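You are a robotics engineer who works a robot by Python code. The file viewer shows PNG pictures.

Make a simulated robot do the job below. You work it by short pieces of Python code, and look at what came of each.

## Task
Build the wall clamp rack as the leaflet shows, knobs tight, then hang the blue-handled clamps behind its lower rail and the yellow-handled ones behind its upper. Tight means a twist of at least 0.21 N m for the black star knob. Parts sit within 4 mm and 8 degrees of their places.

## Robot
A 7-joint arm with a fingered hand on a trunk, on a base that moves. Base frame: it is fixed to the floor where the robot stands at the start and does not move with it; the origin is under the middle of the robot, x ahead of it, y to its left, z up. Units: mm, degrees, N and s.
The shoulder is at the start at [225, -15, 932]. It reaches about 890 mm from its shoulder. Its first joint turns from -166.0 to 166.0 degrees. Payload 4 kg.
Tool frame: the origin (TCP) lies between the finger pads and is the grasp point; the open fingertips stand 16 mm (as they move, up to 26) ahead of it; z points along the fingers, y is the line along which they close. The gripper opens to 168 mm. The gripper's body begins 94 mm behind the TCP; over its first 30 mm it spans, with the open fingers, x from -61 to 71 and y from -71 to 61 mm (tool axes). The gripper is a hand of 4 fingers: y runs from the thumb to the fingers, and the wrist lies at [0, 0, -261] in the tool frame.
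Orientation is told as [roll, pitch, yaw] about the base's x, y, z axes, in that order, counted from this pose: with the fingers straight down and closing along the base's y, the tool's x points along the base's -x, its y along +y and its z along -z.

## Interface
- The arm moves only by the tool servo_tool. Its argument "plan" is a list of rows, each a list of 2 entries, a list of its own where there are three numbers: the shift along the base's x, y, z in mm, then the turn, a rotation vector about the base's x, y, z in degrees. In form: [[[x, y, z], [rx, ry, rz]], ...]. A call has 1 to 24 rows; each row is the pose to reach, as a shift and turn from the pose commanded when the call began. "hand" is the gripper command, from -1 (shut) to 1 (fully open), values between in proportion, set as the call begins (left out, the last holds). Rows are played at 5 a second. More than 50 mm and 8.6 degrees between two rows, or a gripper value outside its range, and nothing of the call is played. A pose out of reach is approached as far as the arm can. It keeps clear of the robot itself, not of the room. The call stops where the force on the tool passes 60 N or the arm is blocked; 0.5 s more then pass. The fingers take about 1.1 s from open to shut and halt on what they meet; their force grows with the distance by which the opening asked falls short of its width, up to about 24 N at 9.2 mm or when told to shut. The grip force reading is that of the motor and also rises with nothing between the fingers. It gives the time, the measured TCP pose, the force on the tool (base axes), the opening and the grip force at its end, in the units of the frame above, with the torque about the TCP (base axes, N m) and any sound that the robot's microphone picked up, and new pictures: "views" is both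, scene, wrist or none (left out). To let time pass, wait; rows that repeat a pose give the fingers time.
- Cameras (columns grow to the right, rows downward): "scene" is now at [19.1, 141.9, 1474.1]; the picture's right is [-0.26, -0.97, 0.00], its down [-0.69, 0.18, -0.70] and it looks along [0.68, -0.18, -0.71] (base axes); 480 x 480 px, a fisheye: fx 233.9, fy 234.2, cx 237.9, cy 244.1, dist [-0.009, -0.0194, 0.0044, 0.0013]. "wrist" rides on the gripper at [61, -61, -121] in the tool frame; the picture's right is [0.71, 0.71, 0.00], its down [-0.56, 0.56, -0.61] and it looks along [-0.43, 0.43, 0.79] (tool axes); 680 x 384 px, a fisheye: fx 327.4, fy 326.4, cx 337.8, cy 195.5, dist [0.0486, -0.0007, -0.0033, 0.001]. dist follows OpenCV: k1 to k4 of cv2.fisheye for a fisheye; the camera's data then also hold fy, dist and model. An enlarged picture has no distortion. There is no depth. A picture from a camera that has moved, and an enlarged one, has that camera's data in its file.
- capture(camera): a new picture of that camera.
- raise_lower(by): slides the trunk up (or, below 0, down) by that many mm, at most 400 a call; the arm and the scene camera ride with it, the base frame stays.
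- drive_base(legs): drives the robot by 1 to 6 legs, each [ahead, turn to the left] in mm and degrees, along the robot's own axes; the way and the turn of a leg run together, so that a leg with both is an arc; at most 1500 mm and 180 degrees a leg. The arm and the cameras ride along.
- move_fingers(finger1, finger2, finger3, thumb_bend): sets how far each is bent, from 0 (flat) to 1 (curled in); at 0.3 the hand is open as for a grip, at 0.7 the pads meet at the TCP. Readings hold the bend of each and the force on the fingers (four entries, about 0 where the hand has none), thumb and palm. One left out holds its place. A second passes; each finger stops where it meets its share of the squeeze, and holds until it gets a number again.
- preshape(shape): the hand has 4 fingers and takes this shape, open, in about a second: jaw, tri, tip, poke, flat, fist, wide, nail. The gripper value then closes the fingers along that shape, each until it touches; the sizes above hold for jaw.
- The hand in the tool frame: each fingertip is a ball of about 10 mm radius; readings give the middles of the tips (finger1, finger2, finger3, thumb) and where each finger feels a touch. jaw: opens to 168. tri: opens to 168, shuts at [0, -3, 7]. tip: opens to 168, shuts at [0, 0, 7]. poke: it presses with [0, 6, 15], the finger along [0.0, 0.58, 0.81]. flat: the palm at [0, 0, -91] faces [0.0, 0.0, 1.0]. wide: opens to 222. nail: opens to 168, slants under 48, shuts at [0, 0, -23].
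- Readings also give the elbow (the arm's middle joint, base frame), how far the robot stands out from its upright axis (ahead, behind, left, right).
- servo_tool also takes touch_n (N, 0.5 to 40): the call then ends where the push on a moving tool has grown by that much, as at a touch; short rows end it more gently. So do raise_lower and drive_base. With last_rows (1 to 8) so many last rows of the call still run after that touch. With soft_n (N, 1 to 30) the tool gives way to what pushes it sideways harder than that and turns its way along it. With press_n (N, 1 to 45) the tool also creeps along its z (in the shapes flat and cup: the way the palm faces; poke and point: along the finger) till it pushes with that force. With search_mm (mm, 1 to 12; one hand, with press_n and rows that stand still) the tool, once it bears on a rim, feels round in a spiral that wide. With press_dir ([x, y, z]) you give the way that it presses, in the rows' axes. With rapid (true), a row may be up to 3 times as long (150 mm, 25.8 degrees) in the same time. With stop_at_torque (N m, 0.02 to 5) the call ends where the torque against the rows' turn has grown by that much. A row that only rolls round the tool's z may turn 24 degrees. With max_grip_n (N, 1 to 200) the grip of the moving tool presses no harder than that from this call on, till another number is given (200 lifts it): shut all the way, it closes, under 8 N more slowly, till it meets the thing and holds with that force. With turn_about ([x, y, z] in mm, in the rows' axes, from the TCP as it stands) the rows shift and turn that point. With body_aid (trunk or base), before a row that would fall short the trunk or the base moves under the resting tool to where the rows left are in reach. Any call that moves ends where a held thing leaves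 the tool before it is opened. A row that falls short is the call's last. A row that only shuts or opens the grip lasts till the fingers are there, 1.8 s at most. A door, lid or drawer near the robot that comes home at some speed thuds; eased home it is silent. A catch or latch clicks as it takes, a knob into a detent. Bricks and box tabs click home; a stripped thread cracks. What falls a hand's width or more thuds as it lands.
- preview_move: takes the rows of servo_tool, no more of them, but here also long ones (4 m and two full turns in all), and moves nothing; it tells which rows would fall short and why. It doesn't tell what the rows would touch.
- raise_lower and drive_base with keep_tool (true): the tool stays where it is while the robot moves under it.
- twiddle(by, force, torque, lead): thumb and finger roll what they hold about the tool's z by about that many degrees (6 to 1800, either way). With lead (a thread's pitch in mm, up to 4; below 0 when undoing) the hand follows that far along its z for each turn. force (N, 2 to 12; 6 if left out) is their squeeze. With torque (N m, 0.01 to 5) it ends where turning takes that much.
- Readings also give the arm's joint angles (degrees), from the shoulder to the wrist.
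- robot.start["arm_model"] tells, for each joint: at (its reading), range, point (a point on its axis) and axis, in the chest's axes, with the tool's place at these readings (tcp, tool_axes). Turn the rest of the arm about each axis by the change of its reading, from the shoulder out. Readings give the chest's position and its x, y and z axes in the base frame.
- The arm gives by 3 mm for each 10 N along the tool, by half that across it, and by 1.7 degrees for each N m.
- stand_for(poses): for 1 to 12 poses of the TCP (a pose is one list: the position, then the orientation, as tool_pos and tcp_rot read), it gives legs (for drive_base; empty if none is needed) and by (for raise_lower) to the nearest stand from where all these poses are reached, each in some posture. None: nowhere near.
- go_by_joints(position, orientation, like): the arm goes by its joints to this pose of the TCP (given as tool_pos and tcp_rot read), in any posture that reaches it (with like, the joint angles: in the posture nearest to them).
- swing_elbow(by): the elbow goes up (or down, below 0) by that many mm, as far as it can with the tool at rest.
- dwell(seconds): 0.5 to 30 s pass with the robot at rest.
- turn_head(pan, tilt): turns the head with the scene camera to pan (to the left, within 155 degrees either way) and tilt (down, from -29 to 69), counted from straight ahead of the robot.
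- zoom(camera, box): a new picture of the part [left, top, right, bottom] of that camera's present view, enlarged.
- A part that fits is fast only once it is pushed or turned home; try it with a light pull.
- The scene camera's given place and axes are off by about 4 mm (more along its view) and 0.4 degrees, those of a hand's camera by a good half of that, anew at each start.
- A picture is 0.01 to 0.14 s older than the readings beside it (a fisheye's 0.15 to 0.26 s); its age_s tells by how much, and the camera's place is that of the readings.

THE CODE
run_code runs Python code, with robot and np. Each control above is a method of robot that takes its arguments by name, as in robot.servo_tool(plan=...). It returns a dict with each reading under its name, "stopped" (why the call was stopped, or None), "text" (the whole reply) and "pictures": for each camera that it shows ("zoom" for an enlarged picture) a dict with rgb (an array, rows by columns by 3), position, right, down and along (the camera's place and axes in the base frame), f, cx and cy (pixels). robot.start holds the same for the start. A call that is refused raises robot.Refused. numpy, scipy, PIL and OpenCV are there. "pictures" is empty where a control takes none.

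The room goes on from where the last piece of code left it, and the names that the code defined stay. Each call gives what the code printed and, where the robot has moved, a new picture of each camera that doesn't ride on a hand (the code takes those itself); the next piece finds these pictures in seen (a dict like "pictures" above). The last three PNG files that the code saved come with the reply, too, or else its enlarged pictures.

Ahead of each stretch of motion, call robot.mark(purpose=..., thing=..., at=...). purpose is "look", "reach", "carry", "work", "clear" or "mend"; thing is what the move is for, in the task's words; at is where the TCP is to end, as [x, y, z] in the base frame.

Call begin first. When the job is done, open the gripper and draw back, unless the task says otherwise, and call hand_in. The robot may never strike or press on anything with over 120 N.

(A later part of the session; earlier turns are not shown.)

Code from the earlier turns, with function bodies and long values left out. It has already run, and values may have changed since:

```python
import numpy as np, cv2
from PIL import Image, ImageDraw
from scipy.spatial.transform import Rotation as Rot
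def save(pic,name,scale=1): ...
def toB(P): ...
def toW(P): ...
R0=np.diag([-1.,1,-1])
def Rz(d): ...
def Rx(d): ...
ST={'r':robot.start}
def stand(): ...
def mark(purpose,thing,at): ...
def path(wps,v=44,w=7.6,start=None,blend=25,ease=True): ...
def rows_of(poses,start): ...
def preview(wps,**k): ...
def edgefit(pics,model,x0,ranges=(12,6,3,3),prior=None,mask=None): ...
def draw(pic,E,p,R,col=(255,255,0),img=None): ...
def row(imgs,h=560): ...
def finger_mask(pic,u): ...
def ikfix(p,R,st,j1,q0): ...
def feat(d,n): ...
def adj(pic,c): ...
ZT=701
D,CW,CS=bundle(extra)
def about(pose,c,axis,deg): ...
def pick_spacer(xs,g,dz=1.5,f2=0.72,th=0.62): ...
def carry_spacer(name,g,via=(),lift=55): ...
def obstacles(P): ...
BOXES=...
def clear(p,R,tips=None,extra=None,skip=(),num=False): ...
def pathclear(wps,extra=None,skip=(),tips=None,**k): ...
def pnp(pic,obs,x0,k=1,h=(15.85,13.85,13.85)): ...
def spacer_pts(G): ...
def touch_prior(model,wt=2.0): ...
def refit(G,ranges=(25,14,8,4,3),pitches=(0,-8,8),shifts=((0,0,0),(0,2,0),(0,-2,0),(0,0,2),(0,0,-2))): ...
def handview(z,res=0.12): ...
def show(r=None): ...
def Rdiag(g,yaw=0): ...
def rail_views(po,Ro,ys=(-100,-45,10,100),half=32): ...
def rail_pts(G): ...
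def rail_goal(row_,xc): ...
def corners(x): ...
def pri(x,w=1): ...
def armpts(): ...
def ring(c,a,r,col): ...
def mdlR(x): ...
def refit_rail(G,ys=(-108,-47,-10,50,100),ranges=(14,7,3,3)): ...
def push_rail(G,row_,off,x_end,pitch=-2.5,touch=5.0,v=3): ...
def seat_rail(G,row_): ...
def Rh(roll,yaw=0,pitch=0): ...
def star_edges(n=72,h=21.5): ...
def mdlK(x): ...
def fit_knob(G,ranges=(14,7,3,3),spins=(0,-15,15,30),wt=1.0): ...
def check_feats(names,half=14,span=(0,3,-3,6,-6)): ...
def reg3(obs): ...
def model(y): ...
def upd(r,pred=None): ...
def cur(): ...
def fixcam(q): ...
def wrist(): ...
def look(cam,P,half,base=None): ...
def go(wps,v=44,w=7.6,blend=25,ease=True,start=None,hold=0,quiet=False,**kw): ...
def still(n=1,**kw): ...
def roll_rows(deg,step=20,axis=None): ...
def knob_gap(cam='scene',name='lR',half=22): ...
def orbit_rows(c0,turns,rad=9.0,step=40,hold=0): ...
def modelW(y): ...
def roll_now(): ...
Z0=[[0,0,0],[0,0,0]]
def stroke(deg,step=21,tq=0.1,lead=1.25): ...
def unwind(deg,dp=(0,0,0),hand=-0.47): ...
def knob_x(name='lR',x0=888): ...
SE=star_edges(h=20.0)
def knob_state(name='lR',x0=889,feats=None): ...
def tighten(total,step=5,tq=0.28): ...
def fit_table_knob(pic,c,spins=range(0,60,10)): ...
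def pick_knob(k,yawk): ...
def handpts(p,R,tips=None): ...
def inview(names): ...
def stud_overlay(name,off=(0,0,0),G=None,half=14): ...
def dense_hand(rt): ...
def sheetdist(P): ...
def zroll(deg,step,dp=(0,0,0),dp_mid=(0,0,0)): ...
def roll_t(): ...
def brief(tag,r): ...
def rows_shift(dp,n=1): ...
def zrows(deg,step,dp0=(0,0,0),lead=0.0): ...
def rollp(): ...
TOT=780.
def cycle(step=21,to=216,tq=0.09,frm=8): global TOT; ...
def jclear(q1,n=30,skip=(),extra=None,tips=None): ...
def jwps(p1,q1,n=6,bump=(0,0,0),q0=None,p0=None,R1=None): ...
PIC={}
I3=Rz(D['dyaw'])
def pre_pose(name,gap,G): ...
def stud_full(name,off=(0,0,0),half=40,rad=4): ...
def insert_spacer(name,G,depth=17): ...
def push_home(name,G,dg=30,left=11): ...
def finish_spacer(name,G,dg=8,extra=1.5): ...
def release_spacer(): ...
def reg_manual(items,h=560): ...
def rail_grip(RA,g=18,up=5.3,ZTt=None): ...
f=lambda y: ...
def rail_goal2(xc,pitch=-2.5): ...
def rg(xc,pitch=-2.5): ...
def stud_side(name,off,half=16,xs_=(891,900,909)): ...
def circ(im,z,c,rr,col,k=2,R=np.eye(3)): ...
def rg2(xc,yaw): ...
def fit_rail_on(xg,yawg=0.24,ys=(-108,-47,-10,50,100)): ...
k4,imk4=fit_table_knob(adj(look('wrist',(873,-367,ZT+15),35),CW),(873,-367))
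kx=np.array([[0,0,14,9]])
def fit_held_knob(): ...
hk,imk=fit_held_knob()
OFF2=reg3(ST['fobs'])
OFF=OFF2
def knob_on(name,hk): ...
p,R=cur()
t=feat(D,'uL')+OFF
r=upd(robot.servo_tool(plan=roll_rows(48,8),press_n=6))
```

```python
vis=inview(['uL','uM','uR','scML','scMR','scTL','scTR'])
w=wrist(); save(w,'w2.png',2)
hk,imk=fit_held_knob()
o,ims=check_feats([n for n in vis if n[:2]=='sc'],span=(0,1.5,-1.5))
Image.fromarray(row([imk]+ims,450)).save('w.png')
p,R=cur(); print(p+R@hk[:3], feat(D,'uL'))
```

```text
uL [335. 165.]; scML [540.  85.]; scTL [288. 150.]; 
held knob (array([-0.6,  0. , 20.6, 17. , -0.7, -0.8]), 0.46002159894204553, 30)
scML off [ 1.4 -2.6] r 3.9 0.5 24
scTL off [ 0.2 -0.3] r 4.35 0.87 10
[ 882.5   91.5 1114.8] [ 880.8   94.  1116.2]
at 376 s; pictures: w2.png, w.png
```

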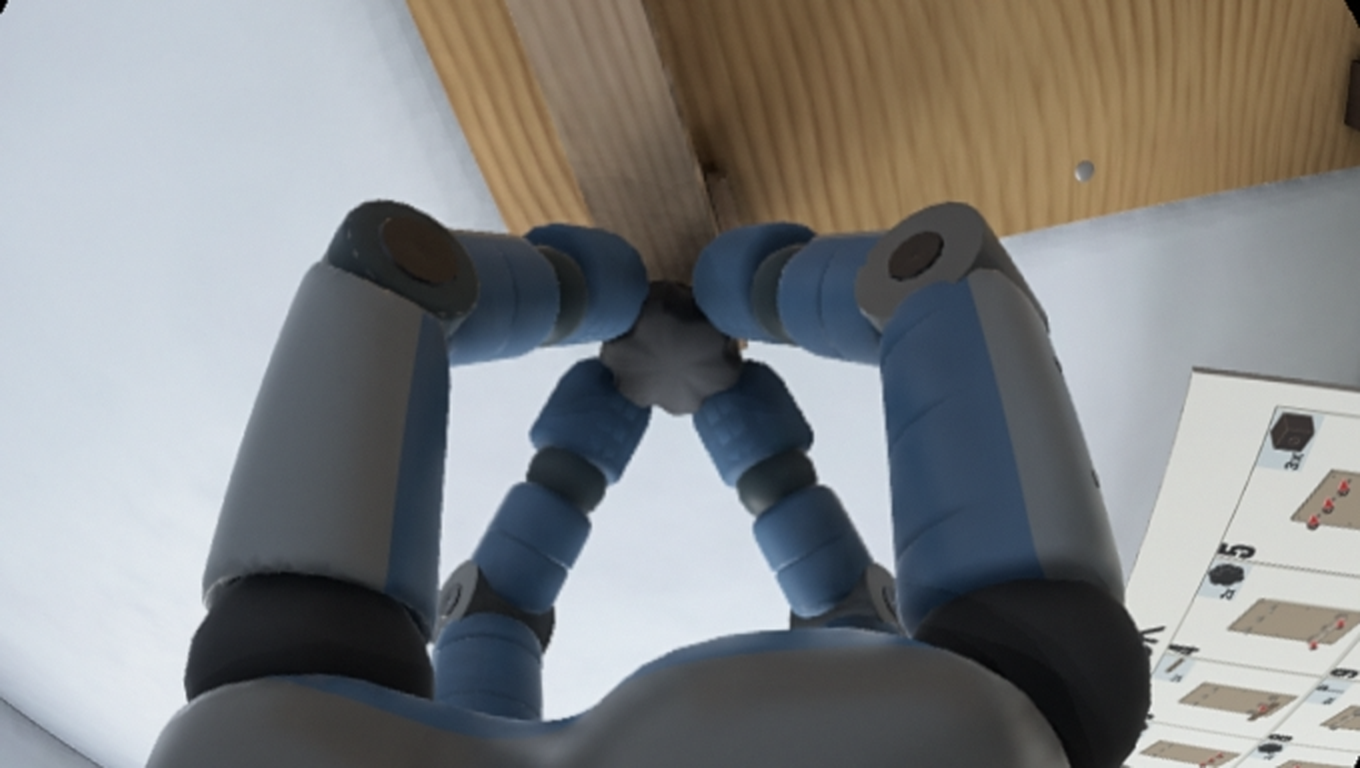

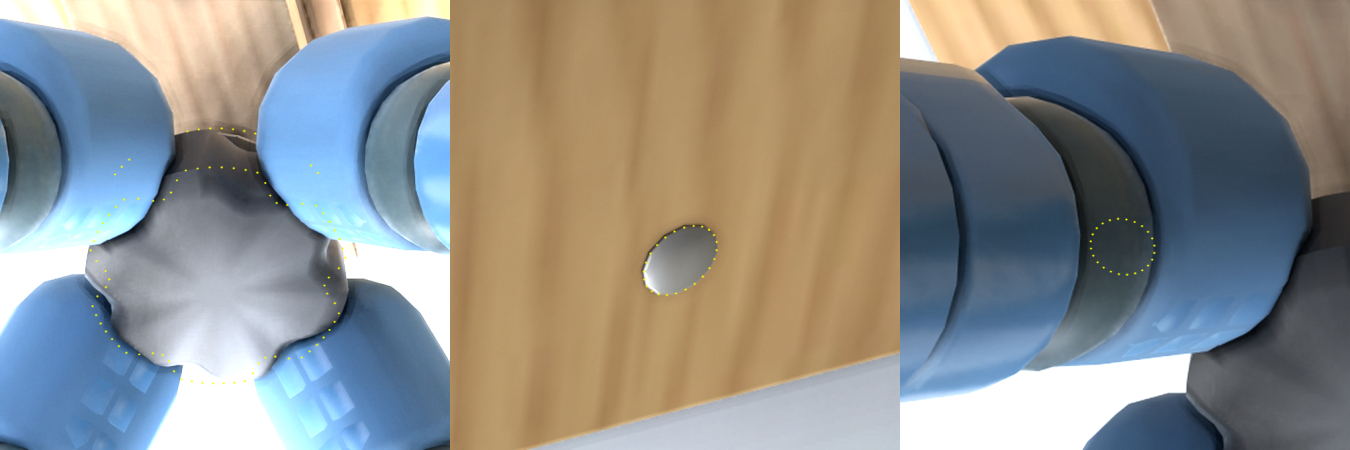

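```python
r=upd(robot.servo_tool(plan=rows_shift([0,2.2,1.6],5)+rows_shift([0,2.2,1.6]),press_n=5)); show(); print('hub',cur()[0]+cur()[1]@[0,0,21.5]-t, r['text'][-150:])
```

```text
t 377.4 stop: - | W [ 861.1   92.5 1117. ] z [ 1.     0.001 -0.002] x [-0.001 -0.452 -0.892] | F [-5.2 -1.2  0.3] T [0.   0.01 0.  ]
   w 28.6 bend [0.65, 0.65, 0.65, 0.63] ff [23.5, 20.5, 23.7, 0.1, 18.4, 0.0] q [64, -114, 23, 89, 52, -14, -100]
   tips [[21.1, -0.1, 6.6], [-0.3, 20.5, 5.0], [-20.5, 0.5, 5.8], [-0.5, -20.6, 5.2]] touch [[15.8, -1.2, 6.5], [0.7, 14.2, 5.3], [-14.0, 1.1, 5.8], [-0.1, -14.9, 5.1]]
hub [ 1.1 -0.4  1.1] xes: [[0.9927, 0.1209, 0.0005], [-0.1209, 0.9927, 0.0001], [-0.0005, -0.0002, 1.0]]
head pan, tilt: [-15.1, 45.3]
stops so far: 1, the hardest at 68 N
at 377 s; pictures: scene
```

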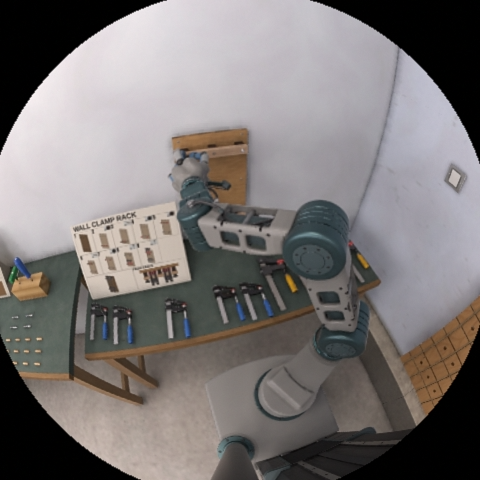

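```python
r=upd(robot.servo_tool(plan=[Z0]*2,press_n=8,search_mm=3.5)); show(); print('hub',cur()[0]+cur()[1]@[0,0,21.5]-t, r['text'][-400:])
```

```text
t 381.2 stop: stopped in row 2: it sank and bears again, or is held from two sides;  | W [ 867.3   94.6 1116.5] z [ 1.    -0.001  0.002] x [ 0.001 -0.451 -0.893] | F [-3.9 -1.1 -0.8] T [ 0.04 -0.04  0.01]
   w 28.4 bend [0.65, 0.65, 0.65, 0.63] ff [24.0, 20.4, 24.2, 0.1, 18.6, 0.0] q [63, -113, 23, 89, 51, -14, -100]
   tips [[21.1, -0.1, 6.6], [-0.3, 20.5, 5.0], [-20.5, 0.5, 5.8], [-0.5, -20.6, 5.2]] touch [[15.4, -0.5, 5.8], [0.8, 13.6, 5.1], [-12.9, 1.2, 5.5], [-0.8, -14.1, 5.3]]
    {'mean force': [-3.89, -1.14, -0.8], 'the tool went since the first touch': [5.6, 2.2, -2.3]}
hub [7.3 1.6 0.7] -436.0, 154.0]
robot x, y, heading: [175.5, 10.0, 7.0]
stands out: [711.0, 259.0, 267.0, 267.0]
chest position: [173.1, 10.8, 952.1]
chest axes: [[0.9926, 0.1211, 0.0003], [-0.1211, 0.9926, 0.0], [-0.0003, -0.0001, 1.0]]
head pan, tilt: [-15.1, 45.3]
stops so far: 1, the hardest at 68 N
stopped in row 2: it sank and bears again, or is held from two sides; the commanded pose is now the measured one
at 381 s; pictures: scene
```

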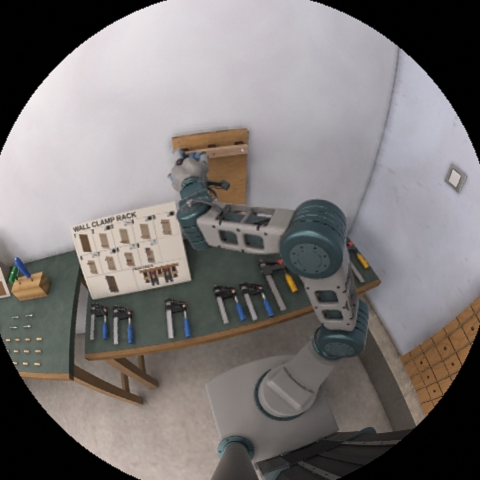

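```python
TU=cur()[0].copy(); TU[1]-=0.15; TU[2]-=0.1
def j7(): return ST['r']['joint angles'][6]
def strokeU(to=166,step=21,tq=0.1,first=False):
    global TOT
    a=j7(); deg=to-a
    rows=([] if first else [Z0])+[[toB([1.25*np.linalg.norm(q[1])/360,0,0]).tolist(),q[1]] for q in roll_rows(deg,step)]
    kw={} if first else dict(hand=-1)
    r=upd(robot.servo_tool(plan=rows,stop_at_torque=tq,**kw)); TOT+=j7()-a
    print('stroke tot %.0f'%TOT,'|',(r['stopped'] or '-')[:50],'| p',cur()[0],'F',toW(r['contact_force']),'T',np.round(toW(r['wrist_torque']),2).tolist(),'ff',r['finger forces'],'q',np.round(r['joint angles']).astype(int).tolist()); return r
TOT=0
r=strokeU(first=True,step=19)
if not r['stopped']:
    r=upd(robot.servo_tool(plan=rows_shift([-2.5,0,0])*3)); print('pull',toW(r['mean force']) if 'mean force' in r else toW(r['contact_force']),cur()[0])
```

```text
stroke tot 262 | - | p [ 867.4   94.4 1115.8] F [-2.9 -1.6 -0.5] T [-0.03, 0.03, -0.03] ff [23.4, 20.3, 24.1, 0.1, 18.0, 0.0] q [75, -122, 30, 78, 48, -12, 162]
pull [ 1.6 -0.4 -0.1] [ 867.    94.4 1115.8]
at 385 s; pictures: scene
```

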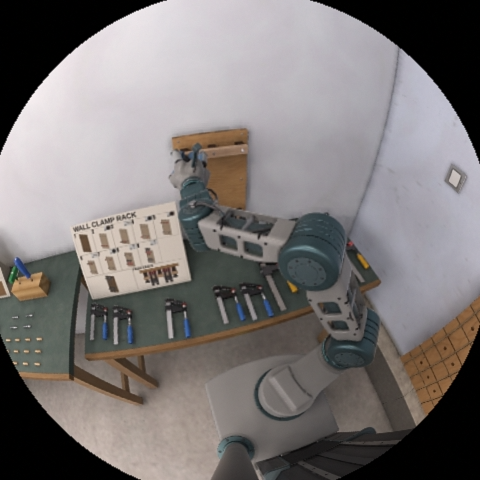

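```python
def cycleU(step=22,tq=0.1,frm=-160,to=164):
    T=TU+[1.25*TOT/360,0,0]; d0=T-cur()[0]; d0=np.where(abs(d0)>0.9,d0*0.7,0)
    if np.linalg.norm(d0)>4: print('off',d0); return {'stopped':'off'}
    rows=rows_shift(d0)+[[toB(d0).tolist(),q[1]] for q in roll_rows(frm-j7(),23.3)]
    r=upd(robot.servo_tool(plan=rows,hand=-0.47)); e=cur()[0]-T
    print('  back',r['stopped'],e,np.round(r['joint angles']).astype(int).tolist())
    if r['stopped'] or np.linalg.norm(e)>3.2: print(r['text'][-300:]); return {'stopped':'off'}
    return strokeU(to=to,step=step,tq=tq)
for st_ in (22,22,22):
    r=cycleU(step=st_)
    if r['stopped']: break
```

```text
back None [-1.2  1.6 -1.7] [40, -93, 10, 108, 55, -17, -150]
stroke tot 568 | - | p [ 869.7   94.  1114.1] F [ 2.9 -0.6  1.6] T [-0.01, 0.02, -0.02] ff [21.0, 22.6, 20.3, 0.0, 22.9, 0.1] q [74, -121, 30, 78, 48, -12, 155]
  back None [ 0.5 -0.1  0.1] [41, -94, 11, 107, 55, -17, -152]
stroke tot 875 | - | p [ 871.    94.2 1114.6] F [2.6 0.5 0.9] T [-0.05, 0.05, -0.01] ff [21.6, 22.6, 22.0, 0.0, 20.8, 0.0] q [74, -121, 30, 78, 48, -12, 155]
  back None [-0.5 -0.8  0.6] [40, -93, 10, 107, 54, -16, -152]
stroke tot 1182 | - | p [ 870.9   95.2 1115.1] F [ 1.1  1.3 -1.4] T [-0.02, 0.12, -0.05] ff [21.0, 24.2, 22.0, 0.0, 19.7, 0.0] q [72, -120, 29, 79, 48, -12, 156]
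at 410 s; pictures: scene
```

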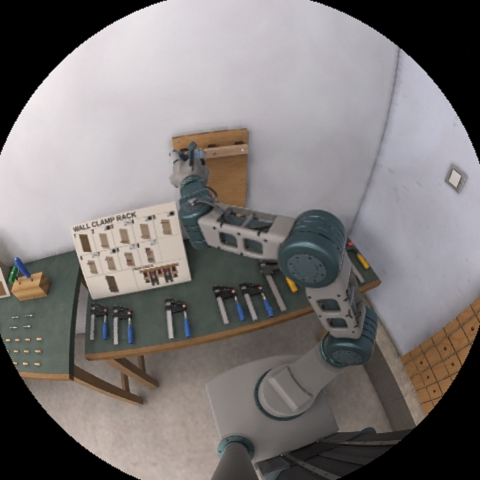

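```python
r=cycleU(step=13.5,tq=0.1,to=152)
```

```text
back None [-0.8  0.4  2. ] [43, -95, 12, 105, 54, -16, -152]
stroke tot 1479 | stopped in row 24: the torque grew by the amount a | p [ 873.8   96.7 1117.5] F [ 1.8  2.3 -4.1] T [-0.11, 0.1, 0.02] ff [21.4, 23.9, 24.6, 0.0, 20.2, 0.0] q [72, -119, 29, 79, 48, -12, 144]
at 421 s; pictures: scene
```

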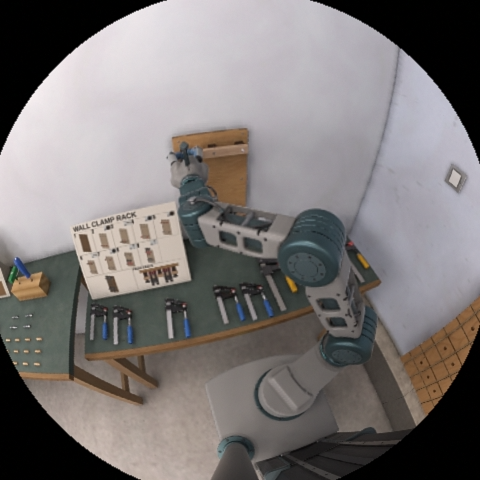

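```python
def tightenU(total=24,goal=0.29):
    t0=toW(ST['r']['wrist_torque'])[0]; off=TU-cur()[0]; off[0]=6; a=j7()
    rr=roll_rows(total,4); rr+=[rr[-1]]*2
    r=upd(robot.servo_tool(plan=rr,stop_at_torque=float(max(goal+t0,0.05)),turn_about=toB(off).tolist()))
    print('turned %.1f'%(j7()-a),r['stopped'],'F',toW(r['contact_force']),'T',np.round(toW(r['wrist_torque']),3).tolist(),'j7',j7()); return r
r=tightenU()
```

```text
turned 22.6 stopped in row 7: the torque grew by the amount asked; the commanded pose is now the measured one F [2.  0.2 0. ] T [-0.266, 0.047, 0.02] j7 166.7
at 423 s; pictures: scene
```

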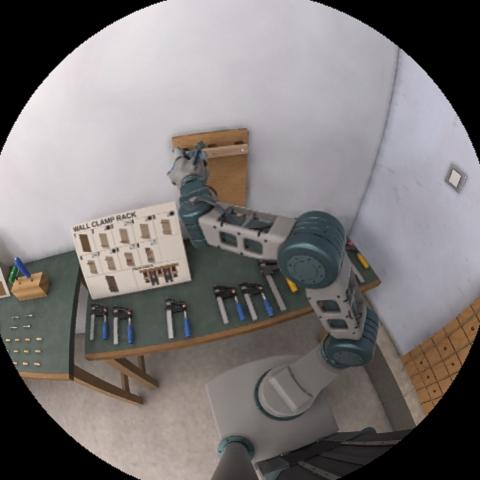

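```python
off=TU-cur()[0]; off[0]=6
rr=roll_rows(4.5,2.25); rr+=[rr[-1]]*2
r=upd(robot.servo_tool(plan=rr,turn_about=toB(off).tolist())); print(r['stopped'],np.round(toW(r['wrist_torque']),3).tolist(),toW(r['contact_force']),r['joint angles'],r['text'][-200:])
```

```text
None [-0.334, 0.067, 0.01] [ 3.1  1.3 -0.2] [74.2, -121.0, 30.2, 76.9, 46.5, -12.1, 171.0]  267.0]
chest position: [174.6, 11.7, 951.5]
chest axes: [[0.9926, 0.121, -0.0006], [-0.121, 0.9926, -0.0003], [0.0005, 0.0003, 1.0]]
head pan, tilt: [-15.1, 45.3]
stops so far: 1, the hardest at 68 N
at 424 s; pictures: scene
```

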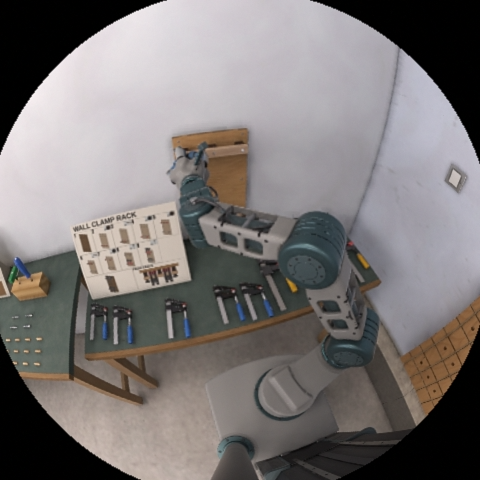

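```python
BOXES['knUL']=((872,78,1100),(893,111,1133))
p,R=cur(); P1=np.array([815,TU[1]-8,TU[2]-3]); R1=Rx(-18)@R
mark('clear','black star knob',P1)
r=upd(robot.servo_tool(plan=[[[0,0,0],toB([-3,0,0]).tolist()]],hand=-0.45))
r=go([(P1,R1)],v=30,quiet=True); show()
save(wrist(),'w.png',1)
A4=np.array([k4[0]-35,k4[1],722.5+60]); R4=Rz(-118)@R0
q1=ikfix(A4,R4,stand(),35,[35,-8,70,38,0,72,0]); print(q1)
wps=jwps(A4,q1,n=6,bump=(-40,-10,30),R1=R4)
pathclear(wps)
ps_=path(wps,w=12); print(len(ps_))
h=len(ps_)//2; print(robot.preview_move(plan=rows_of(ps_[:h+3],cur()))['text'][:300])
```

```text
t 426.6 stop: - | W [ 815.6   86.9 1112.7] z [ 1.     0.009 -0.004] x [ 0.009 -0.772  0.636] | F [-0.2  0.3 -0.1] T [ 0.01 -0.   -0.04]
   w 47.9 bend [0.59, 0.59, 0.59, 0.59] ff [0.1, 0.0, 0.0, 0.0, 0.1, 0.0] q [76, -128, 22, 92, 53, -14, 159]
   tips [[33.6, -0.1, 6.7], [0.2, 31.9, 6.3], [-32.6, 0.1, 6.3], [0.5, -31.4, 6.1]] touch None
[35.  -7.3 61.1 36.4  0.  82.5 -0.7]
clear: knUL 40@0.0 uL 48@0.0 board 57@1.0 railU 60@0.0 table 64@1.0
15
every row is in reach
fingertips at the last pose, as now bent (base frame): [[853.0, -111.0, 910.0], [841.0, -155.0, 911.0], [800.0, -146.0, 892.0], [812.0, -102.0, 891.0]]
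at 427 s; pictures: scene, w.png
```

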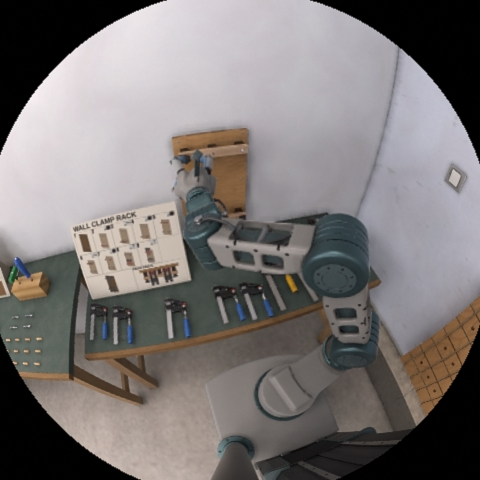

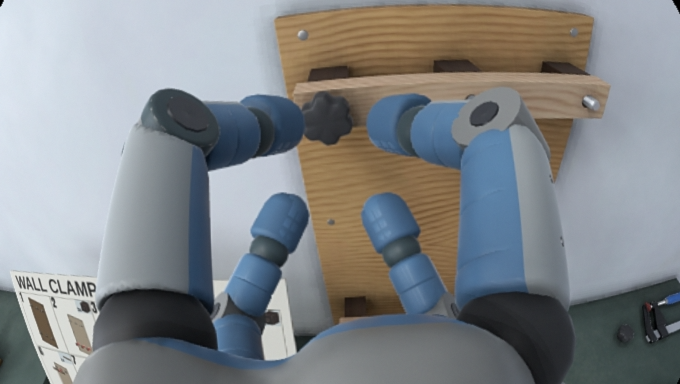

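```python
def rows_of(poses,start):
    p0,Ra=start; out=[]; prev=np.zeros(3)
    for p,R in poses:
        v=Rot.from_matrix(R@Ra.T).as_rotvec(degrees=True); n=np.linalg.norm(v)
        if n>1e-6:
            alt=v*(n-360)/n
            if np.linalg.norm(alt-prev)<np.linalg.norm(v-prev): v=alt
        prev=v; out.append([toB(p-p0).round(3).tolist(),toB(v).round(3).tolist()])
    return out
pv=preview(wps)
print(max(np.linalg.norm(q[1]) for q in rows_of(path(wps),cur())))
if 'every row' in pv['text']:
    mark('reach','black star knob',[k4[0],k4[1],722.5])
    r=go(wps); 
    if not r['stopped']:
        r=upd(robot.drive_base(legs=[[35,0]])); show(); print(stand())
        k,imk=fit_table_knob(adj(look('wrist',(k4[0],k4[1],ZT+15),35),CW),k4[:2])
        Image.fromarray(row([imk,np.clip(wrist()['rgb']*1.3,0,255).astype('u1')],560)).save('w.png')
```

```text
23 rows; every row is in reach
fingertips at the last pose, as now bent (base frame): [[892.0, -219.0, 777.0], [911.0, -261.0, 777.0], [869.0, -280.0, 777.0], [851.0, -238.0, 777.0]]
133.3109317723044
t 432.2 stop: - | W [ 837.5 -369.4  782.8] z [ 0.004  0.004 -1.   ] x [0.471 0.882 0.005] | F [-0.2  0.6 -0.3] T [-0.01 -0.02  0.  ]
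   w 47.9 bend [0.59, 0.59, 0.59, 0.59] ff [0.1, 0.0, 0.0, 0.0, 0.0, 0.0] q [43, -17, 64, 31, -2, 85, 4]
   tips [[33.6, -0.1, 6.7], [0.2, 31.9, 6.3], [-32.6, 0.1, 6.3], [0.5, -31.4, 6.1]] touch None
   err [-0.4 -0.4  0.3] deg [ 0.2 -0.2 -0.1]
t 433.4 stop: - | W [ 873.1 -369.7  783.8] z [ 0.004  0.004 -1.   ] x [0.471 0.882 0.005] | F [-0.2  0.8 -0.1] T [-0.02  0.02  0.01]
   w 47.9 bend [0.59, 0.59, 0.59, 0.59] ff [0.1, 0.1, 0.0, 0.0, 0.0, 0.1] q [43, -17, 64, 31, -2, 85, 4]
   tips [[33.6, -0.1, 6.7], [0.2, 31.9, 6.3], [-32.6, 0.1, 6.3], [0.5, -31.4, 6.1]] touch None
(np.float64(208.52507369323192), np.float64(-13.488648606595234), -1.0, np.float64(950.6))
knob (array([ 873.2, -367.2,   22.1,  703.5]), 0.4611176614184165, 54)
at 433 s; pictures: scene, w.png
```

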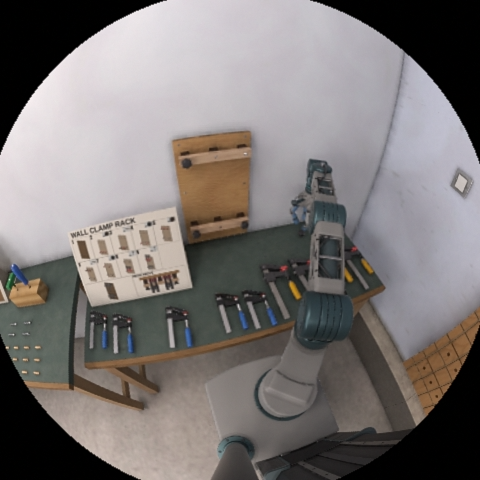

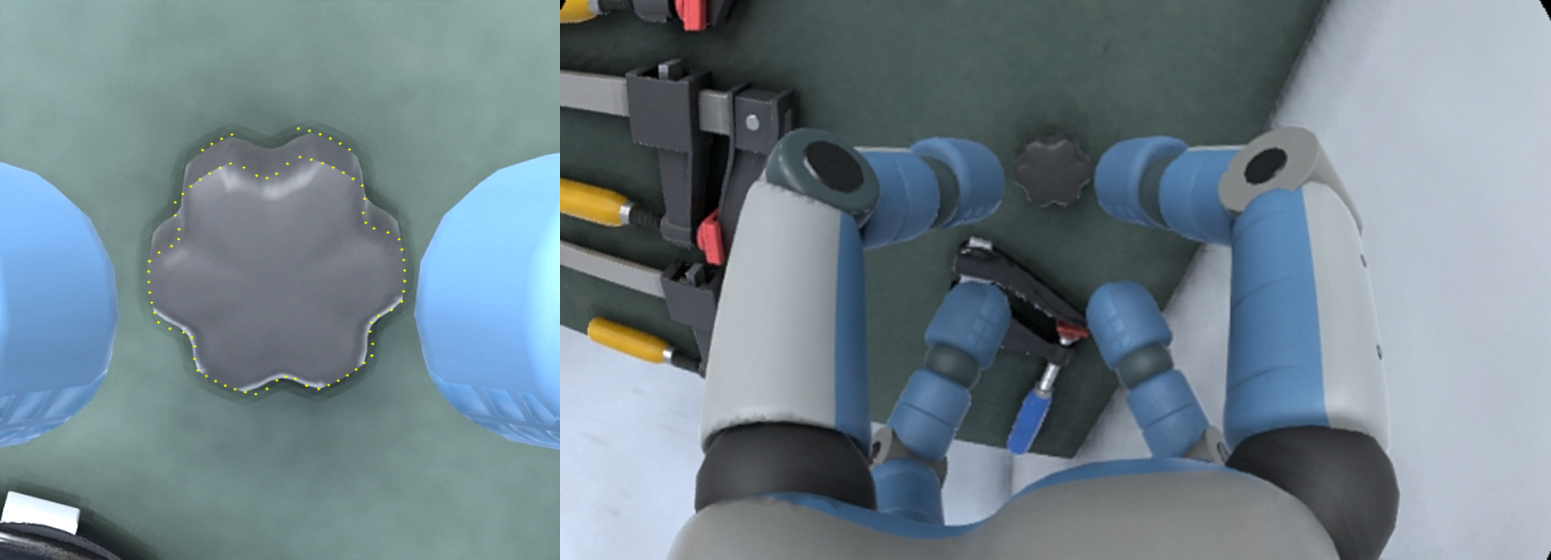

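```python
PIC['B6_w2']=wrist()
yk=-118+((20+15+118+15)%30-15); Rk=Rz(yk)@R0; Tg=np.array([873,-368.5,ZT+15+7.0]); print(yk)
r=go([(Tg+[0,0,25],Rk),(Tg,Rk)],v=25,blend=10,hold=1,quiet=True)
r=still(2,hand=-1); show()
p,R=cur(); tR=feat(D,'uR'); Rk=Rh(-140,D['dyaw']); Pp=(tR+[-42,0,0],Rk)
q1=ikfix(*Pp,stand(),65,[65,-90,5,115,30,-20,-130]); print(q1)
wps=[(p+[-8,3,55],R)]+jwps(Pp[0],q1,n=5,bump=(-30,0,10),p0=p+[-8,3,55],R1=Rk)
b=pathclear(wps,extra=kx); pv=preview(wps+[(tR+[-10,0,0],Rk)])
```

```text
-115
t 436.2 stop: - | W [ 872.7 -369.1  722.3] z [ 0.001 -0.002 -1.   ] x [ 0.424  0.906 -0.002] | F [-0.1  0.5 -0.2] T [-0.01  0.01 -0.01]
   w 25.6 bend [0.65, 0.64, 0.65, 0.64] ff [20.9, 21.9, 21.3, 0.0, 23.6, 0.0] q [46, -22, 67, 37, 0, 76, 0]
   tips [[20.5, 0.7, 6.2], [-0.2, 23.2, 5.8], [-20.5, -0.4, 5.9], [-0.2, -18.1, 5.2]] touch [[15.2, -0.3, 6.1], [0.4, 18.4, 5.5], [-13.1, 0.1, 5.5], [-0.7, -11.4, 5.0]]
    {'mean force': [-0.24, 0.16, 0.3]}
[  65.   -89.3  -10.7  128.6   25.7  -25.5 -128.3]
clear: table 8@0.0 uR 15@1.0 board 28@0.0 railU 29@1.0 usR 46@1.0
27 rows; every row is in reach
fingertips at the last pose, as now bent (base frame): [[885.0, 11.0, 1103.0], [880.0, 41.0, 1099.0], [880.0, 42.0, 1129.0], [883.0, 15.0, 1130.0]]
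at 436 s; pictures: scene
```

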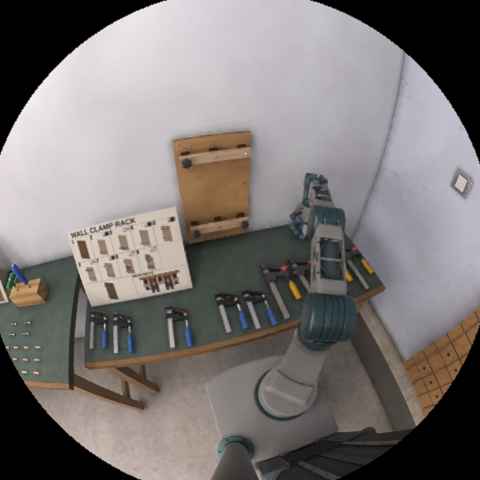

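```python
Rk=Rh(-100,D['dyaw']); Pp=(tR+[-42,0,0]-Rk@[0.3,2.8,0],Rk)
q1=ikfix(*Pp,stand(),65,[65,-90,5,115,30,-20,-90]); print(q1)
wps=[(p+[-8,3,55],R)]+jwps(Pp[0],q1,n=5,bump=(-30,0,10),p0=p+[-8,3,55],R1=Rk)
b=pathclear(wps,extra=kx); pv=preview(wps+[(tR+[-10,0,0],Rk)])
if 'every row' in pv['text']:
    mark('carry','black star knob',tR+[-12,0,0])
    r=go(wps,v=42,hold=2)
    def fit_held_knob(c0=(0,0)):
        p,R=cur(); pic=adj(look('wrist',p+R@[0,0,8],28),CW); best=None
        f=lambda y:(SE,p+R@y[:3],R@Rot.from_rotvec([y[4],y[5],0],degrees=True).as_matrix()@Rz(y[3]))
        for sp in range(0,60,10):
            y,e,n=edgefit([pic],f,[*c0,21,sp,0,0],ranges=(16,8,4,3),mask=finger_mask,prior=lambda y:[(y[0]-c0[0])*2,(y[1]-c0[1])*2,(y[2]-21)*.3,y[4]*.7,y[5]*.7])
            if best is None or n-3*e>best[2]-3*best[1]: best=(y,e,n)
        print('held knob',best); return best[0],draw(pic,*f(best[0]),img=np.clip(pic['rgb']*2.,0,255).astype('u1'))
    tp=np.array(r['fingertips']); c0=((tp[0,0]+tp[2,0])/2,(tp[1,1]+tp[3,1])/2); print(c0)
    hk,imk=fit_held_knob(c0)
    vis=inview(['uR','uM','scML','scMR','scTL','scTR'])
    Image.fromarray(row([imk,np.clip(wrist()['rgb']*1.3,0,255).astype('u1')],560)).save('w.png')
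```

```text
[ 65.  -88.5 -11.  128.7  24.8 -25.5 -88.8]
clear: table 8@0.0 uR 15@1.0 board 28@0.0 railU 29@1.0 usR 46@1.0
23 rows; every row is in reach
fingertips at the last pose, as now bent (base frame): [[883.0, 23.0, 1096.0], [879.0, 49.0, 1112.0], [882.0, 30.0, 1136.0], [884.0, 9.0, 1119.0]]
t 441.2 stop: - | W [ 839.7  -97.8 1116.8] z [ 1.    -0.    -0.001] x [-0.001 -0.175 -0.985] | F [ 0.3 -0.5  0.2] T [-0.03 -0.02  0.  ]
   w 25.6 bend [0.65, 0.64, 0.65, 0.64] ff [21.6, 21.9, 21.6, 0.0, 21.3, 0.0] q [86, -108, 2, 114, 23, -25, -90]
   tips [[20.5, 0.7, 6.2], [-0.2, 23.2, 5.8], [-20.5, -0.4, 5.9], [-0.2, -18.1, 5.2]] touch [[15.7, -0.2, 6.1], [0.0, 17.0, 6.0], [-14.5, -0.3, 5.8], [0.0, -12.4, 5.1]]
    {'mean force': [0.08, 0.06, 0.02]}
   err [ 0.1  1.  -0.2] deg [-0.1  0.  -0.2]
(np.float64(0.0), np.float64(2.549999999999999))
held knob (array([ 0.4,  2.8, 21. , 45.4, -0. ,  1.7]), 0.5202583636756735, 21)
uR [339. 139.]; uM [413. 227.]; scML [572. 194.]; scTL [416. 271.]; scTR [283. 114.];
at 441 s; pictures: scene, w.png
```

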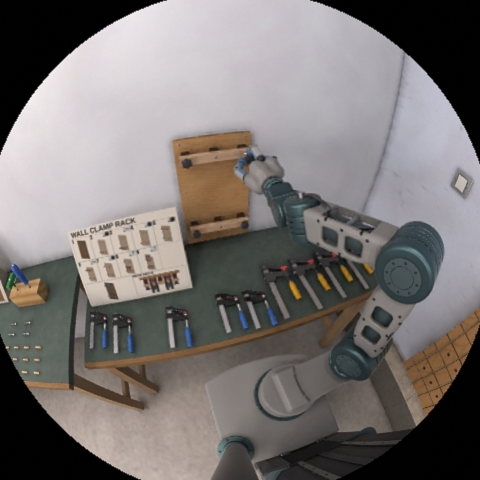

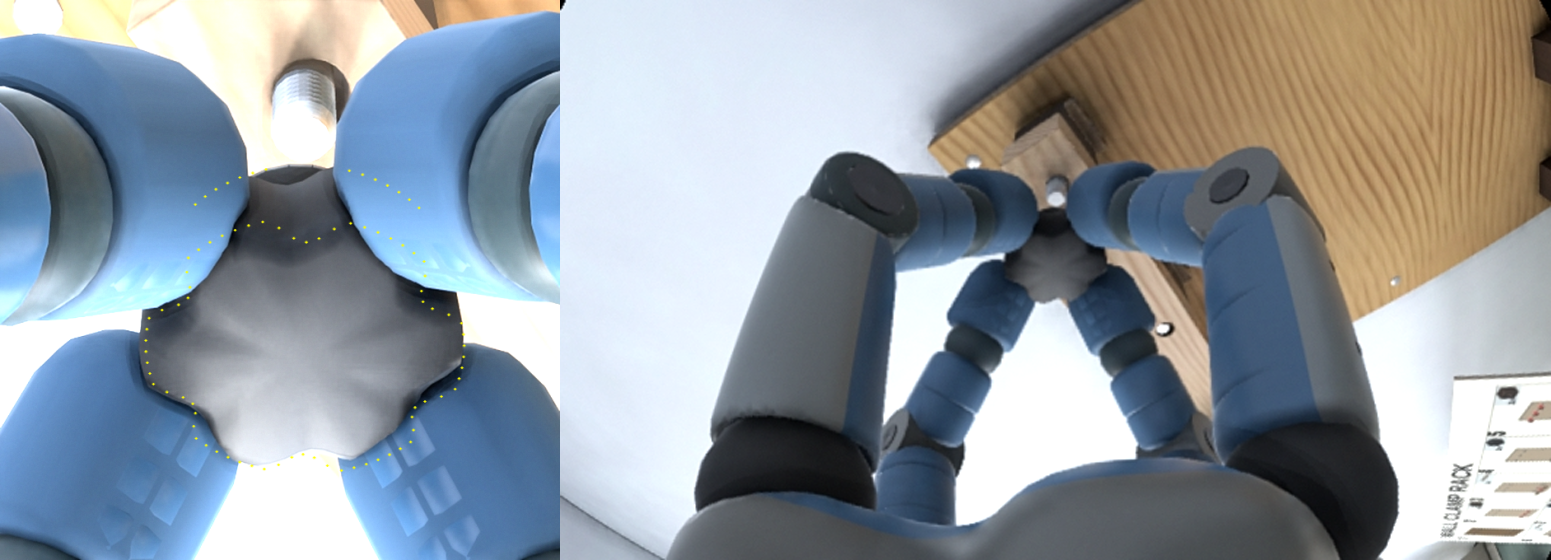

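```python
o,ims=check_feats(['uR','scTR','scML'],span=(0,1.5,-1.5))
OFF2=reg3(ST['fobs'])
Image.fromarray(row(ims+[stud_overlay('uR',OFF2)],450)).save('w.png')
```

```text
uR off [-0.9 -1.5] r 3.0 0.28 23
scTR off [-1.7 -2.2] r 3.82 0.51 21
scML off [-0.8 -2.4] r 3.91 0.1 25
offset [-0.7 -1.5 -2. ] res 0.6
at 441 s; pictures: w.png
```

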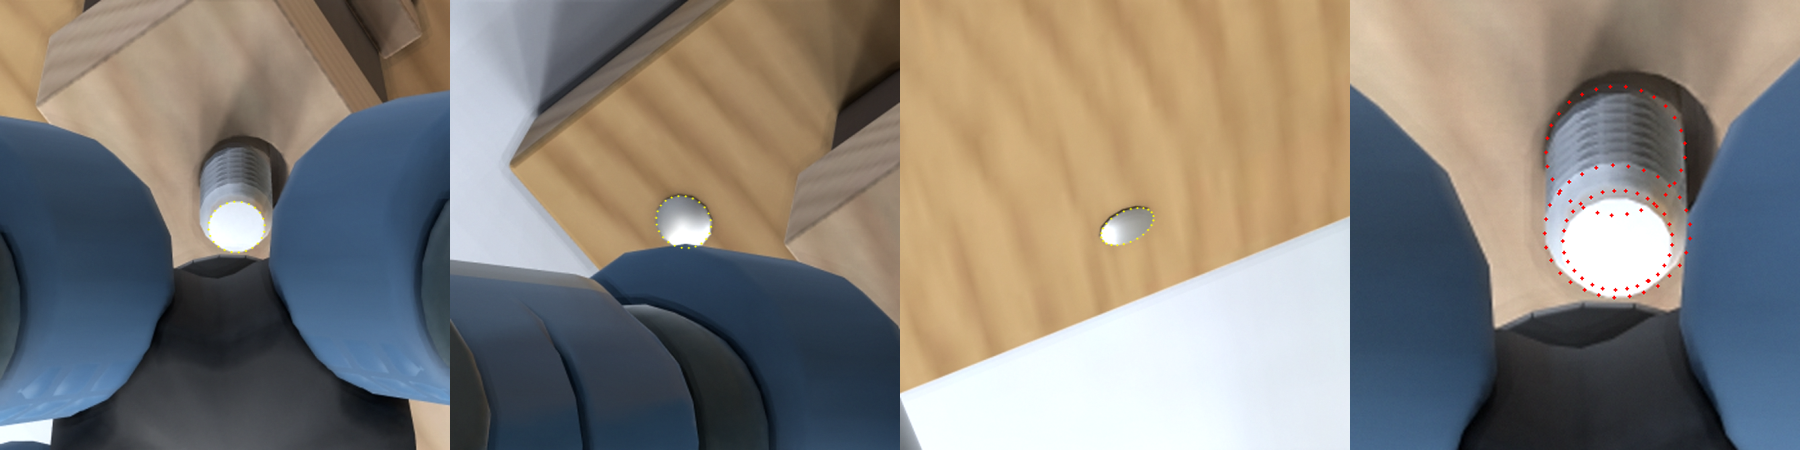

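```python
OFF=np.array([0,-0.9,-1.5]); t=feat(D,'uR')+OFF; lk=np.array([0.2,2.7,21.2])
R=Rh(roll_now(),D['dyaw']); a=t-I3@[3,0,0]-R@lk; b=t+I3@[9.5,0,0]-R@lk
r=go([(a,R)],v=10,ease=False,quiet=True); print('lined',cur()[0]+cur()[1]@lk-t)
r=go([(b,R)],v=2.5,ease=False,touch_n=5,quiet=True); show(); hub=cur()[0]+cur()[1]@lk-t; print('hub',hub)
if hub[0]<4:
    r=upd(robot.servo_tool(plan=[Z0]*2,press_n=8,search_mm=3.0)); show(); print('hub',cur()[0]+cur()[1]@lk-t, r['text'][-200:])
```

```text
lined [-2.2  0.9  1. ]
t 443.3 stop: stopped in row 4: the force on the tool changed by as much as was aske | W [ 860.2 -100.6 1115.7] z [ 1.     0.005 -0.001] x [ 0.    -0.174 -0.985] | F [-3.  -0.6 -1.6] T [ 0.01 -0.    0.02]
   w 25.6 bend [0.65, 0.64, 0.65, 0.65] ff [22.3, 25.0, 22.4, 0.1, 20.0, 0.0] q [84, -103, 5, 112, 20, -25, -92]
   tips [[20.5, 0.7, 6.2], [0.5, 21.4, 5.4], [-20.5, -0.4, 5.9], [0.5, -19.0, 6.0]] touch [[14.8, -0.2, 5.6], [0.1, 15.9, 5.6], [-14.3, 0.1, 5.5], [-0.1, -13.0, 5.5]]
hub [-0.2 -0.9  0.3]
t 454.6 stop: stopped in row 2: it sank and bears again, or is held from two sides;  | W [ 867.7  -96.9 1115.2] z [ 1.    -0.005  0.001] x [ 0.    -0.175 -0.985] | F [-4.5 -0.7 -0.9] T [ 0.01 -0.02  0.02]
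   w 25.9 bend [0.65, 0.64, 0.65, 0.65] ff [23.7, 24.0, 24.0, 0.2, 21.1, 0.0] q [82, -102, 5, 111, 22, -25, -91]
   tips [[20.0, 0.3, 4.6], [0.4, 21.8, 4.4], [-20.5, -0.4, 5.9], [0.5, -19.0, 6.0]] touch [[15.0, 0.2, 4.1], [0.1, 15.8, 4.6], [-14.4, 0.2, 6.4], [-0.1, -13.0, 6.2]]
    {'mean force': [-3.73, -0.72, -0.4], 'the tool went since the first touch': [5.7, 3.4, 0.5]}
hub [ 7.4  2.6 -0.2] 0004, -0.0002, 1.0]]
head pan, tilt: [-15.1, 45.3]
stops so far: 1, the hardest at 68 N
stopped in row 2: it sank and bears again, or is held from two sides; the commanded pose is now the measured one
at 455 s; pictures: scene
```

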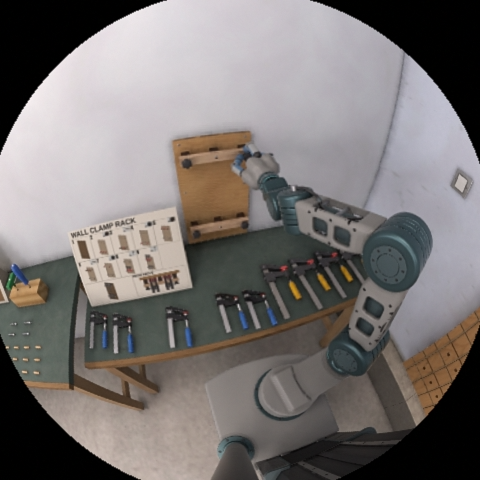

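```python
mark('work','black star knob',t+[-10,0,0])
TU=cur()[0]+[0,1.2,-0.2]; TOT=0; a=j7(); d0=np.array([0,1.0,-0.15])
rows=rows_shift(d0)+[[toB(d0+[1.25*np.linalg.norm(q[1])/360,0,0]).tolist(),q[1]] for q in roll_rows(164-a,18)]
r=upd(robot.servo_tool(plan=rows,stop_at_torque=0.1)); TOT+=j7()-a; show(); print(TOT)
if not r['stopped']:
    r=upd(robot.servo_tool(plan=rows_shift([-2.5,0,0])*3)); print('pull',toW(r['mean force']) if 'mean force' in r else toW(r['contact_force']),cur()[0])
```

```text
t 458.2 stop: - | W [ 868.5  -96.  1116.3] z [1.    0.009 0.008] x [ 0.005 -0.904  0.427] | F [-4.8  1.6  0.6] T [-0.04  0.02  0.  ]
   w 26.0 bend [0.65, 0.64, 0.65, 0.65] ff [23.6, 23.2, 23.8, 0.1, 21.7, 0.1] q [94, -112, 12, 102, 18, -24, 162]
   tips [[20.0, 0.3, 4.6], [0.4, 21.8, 4.4], [-20.5, -0.4, 5.9], [0.5, -19.0, 6.0]] touch [[14.4, 0.1, 4.8], [-0.3, 16.6, 5.8], [-14.0, -0.5, 5.4], [-0.5, -12.7, 5.8]]
252.5
pull [3.  1.6 2. ] [ 868.   -96.  1116.3]
at 459 s; pictures: scene
```

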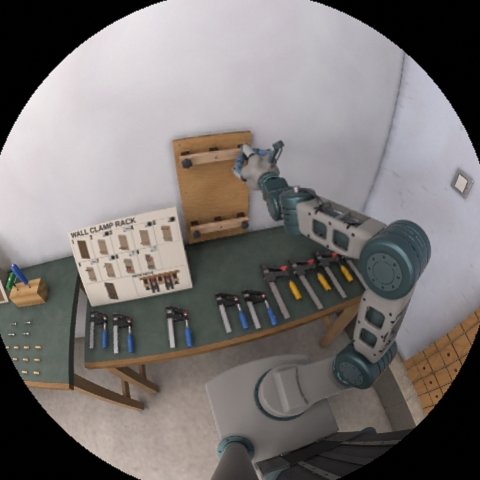

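```python
TU=np.array([867.7,-96.0,1115.1])
for st_,to_ in ((22,167),(22,167),(22,167),(13.5,150)):
    r=cycleU(step=st_,frm=-163,to=to_)
    if r['stopped']: break
```

```text
back None [-1.7 -0.3 -0.8] [72, -94, 0, 119, 23, -27, -160]
stroke tot 577 | - | p [ 869.2  -96.6 1114.6] F [2.5 0.2 3.6] T [-0.03, -0.02, -0.01] ff [22.7, 21.1, 21.6, 0.1, 22.7, 0.0] q [93, -111, 12, 103, 18, -25, 165]
  back None [-1.9 -0.7  1.3] [72, -93, -1, 119, 22, -26, -161]
stroke tot 903 | - | p [ 869.5  -96.7 1114.7] F [2.7 0.4 0.7] T [0.02, 0.06, -0.05] ff [21.3, 20.4, 20.5, 0.1, 20.1, 0.0] q [92, -110, 11, 104, 19, -25, 165]
  back None [-2.1 -0.1  0.3] [70, -92, -1, 119, 23, -27, -161]
stroke tot 1229 | - | p [ 872.1  -97.2 1115. ] F [ 2.5 -2.   2. ] T [0.0, 0.0, -0.03] ff [19.8, 21.0, 18.5, 0.0, 21.8, 0.1] q [93, -111, 12, 102, 18, -24, 165]
  back None [-1.1  2.  -0.9] [71, -92, 0, 118, 23, -26, -161]
Traceback (most recent call last):
  File "code195", line 3, in <module>
    r=cycleU(step=st_,frm=-163,to=to_)
  File "code184", line 8, in cycleU
    return strokeU(to=to,step=step,tq=tq)
  File "code183", line 8, in strokeU
    r=upd(robot.servo_tool(plan=rows,stop_at_torque=tq,**kw)); TOT+=j7()-a
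          ~~~~~~~~~~~~~~~~^^^^^^^^^^^^^^^^^^^^^^^^^^^^^^^^^^
Refused: the rows must be a list of 1 to 24 entries
at 490 s; pictures: scene
```

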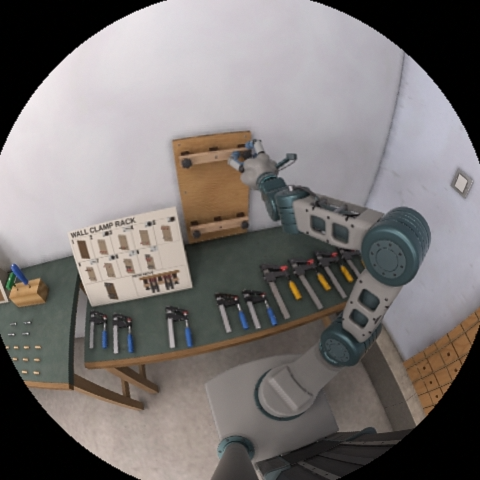

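```python
r=strokeU(to=147,step=13.6,tq=0.1)
if r['stopped'] and 'torque' in r['stopped'] and j7()<145:
    r=tightenU(total=min(32,168-j7()))
```

```text
stroke tot 1533 | stopped in row 24: the torque grew by the amount a | p [ 873.1  -96.4 1114.2] F [ 0.1 -0.1  0.8] T [-0.12, -0.02, -0.05] ff [21.7, 20.0, 21.3, 0.0, 20.2, 0.0] q [89, -108, 10, 105, 19, -24, 143]
turned 11.9 stopped in row 4: the torque grew by the amount asked; the commanded pose is now the measured one F [-0.6 -0.   0.2] T [-0.195, 0.047, 0.01] j7 155.3
at 499 s; pictures: scene
```

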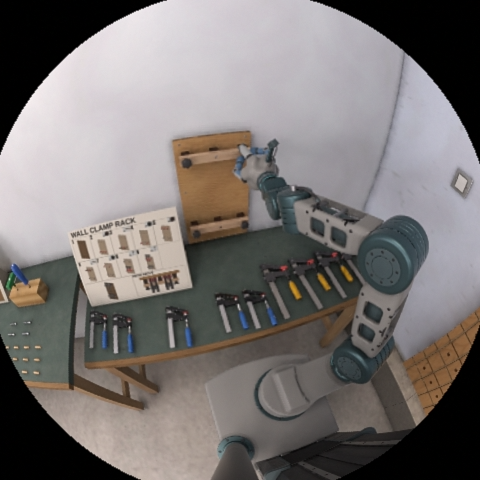

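```python
off=TU-cur()[0]; off[0]=6
rr=roll_rows(8,2.7); rr+=[rr[-1]]*2
r=upd(robot.servo_tool(plan=rr,turn_about=toB(off).tolist(),stop_at_torque=0.22)); print(r['stopped'],np.round(toW(r['wrist_torque']),3).tolist(),toW(r['contact_force']),r['joint angles'])
```

```text
None [-0.366, -0.02, 0.03] [-0.1  0.2 -0.4] [89.6, -108.2, 10.8, 104.8, 19.5, -24.7, 163.2]
at 501 s; pictures: scene
```

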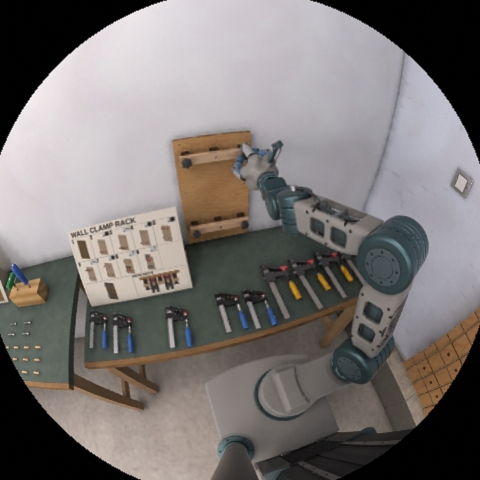

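```python
BOXES['knUR']=((872,-113,1099),(893,-80,1132))
p,R=cur(); P1=np.array([815,TU[1],TU[2]-5]); R1=Rx(-18)@R
mark('clear','black star knob',P1)
r=upd(robot.servo_tool(plan=[[[0,0,0],toB([-3,0,0]).tolist()]],hand=-0.45))
r=go([(P1,R1)],v=30,quiet=True); show(); print(stand())
save(wrist(),'w.png',2)
z=adj(look('scene',(620,20,710),130),CS); save(z,'s.png',2)
```

```text
t 502.6 stop: - | W [ 815.   -96.1 1109.9] z [1.    0.006 0.003] x [ 0.003 -0.727  0.687] | F [-0.7  0.4 -0.1] T [ 0.02 -0.   -0.01]
   w 47.2 bend [0.59, 0.59, 0.59, 0.59] ff [0.0, 0.0, 0.1, 0.0, 0.0, 0.0] q [94, -116, 2, 116, 23, -26, 148]
   tips [[33.6, -0.1, 6.3], [-0.1, 32.9, 5.9], [-33.5, 0.2, 5.9], [0.4, -32.7, 7.2]] touch None
(np.float64(208.81938676810557), np.float64(-12.822780891535846), -1.0, np.float64(949.8))
at 503 s; pictures: scene, w.png, s.png
```

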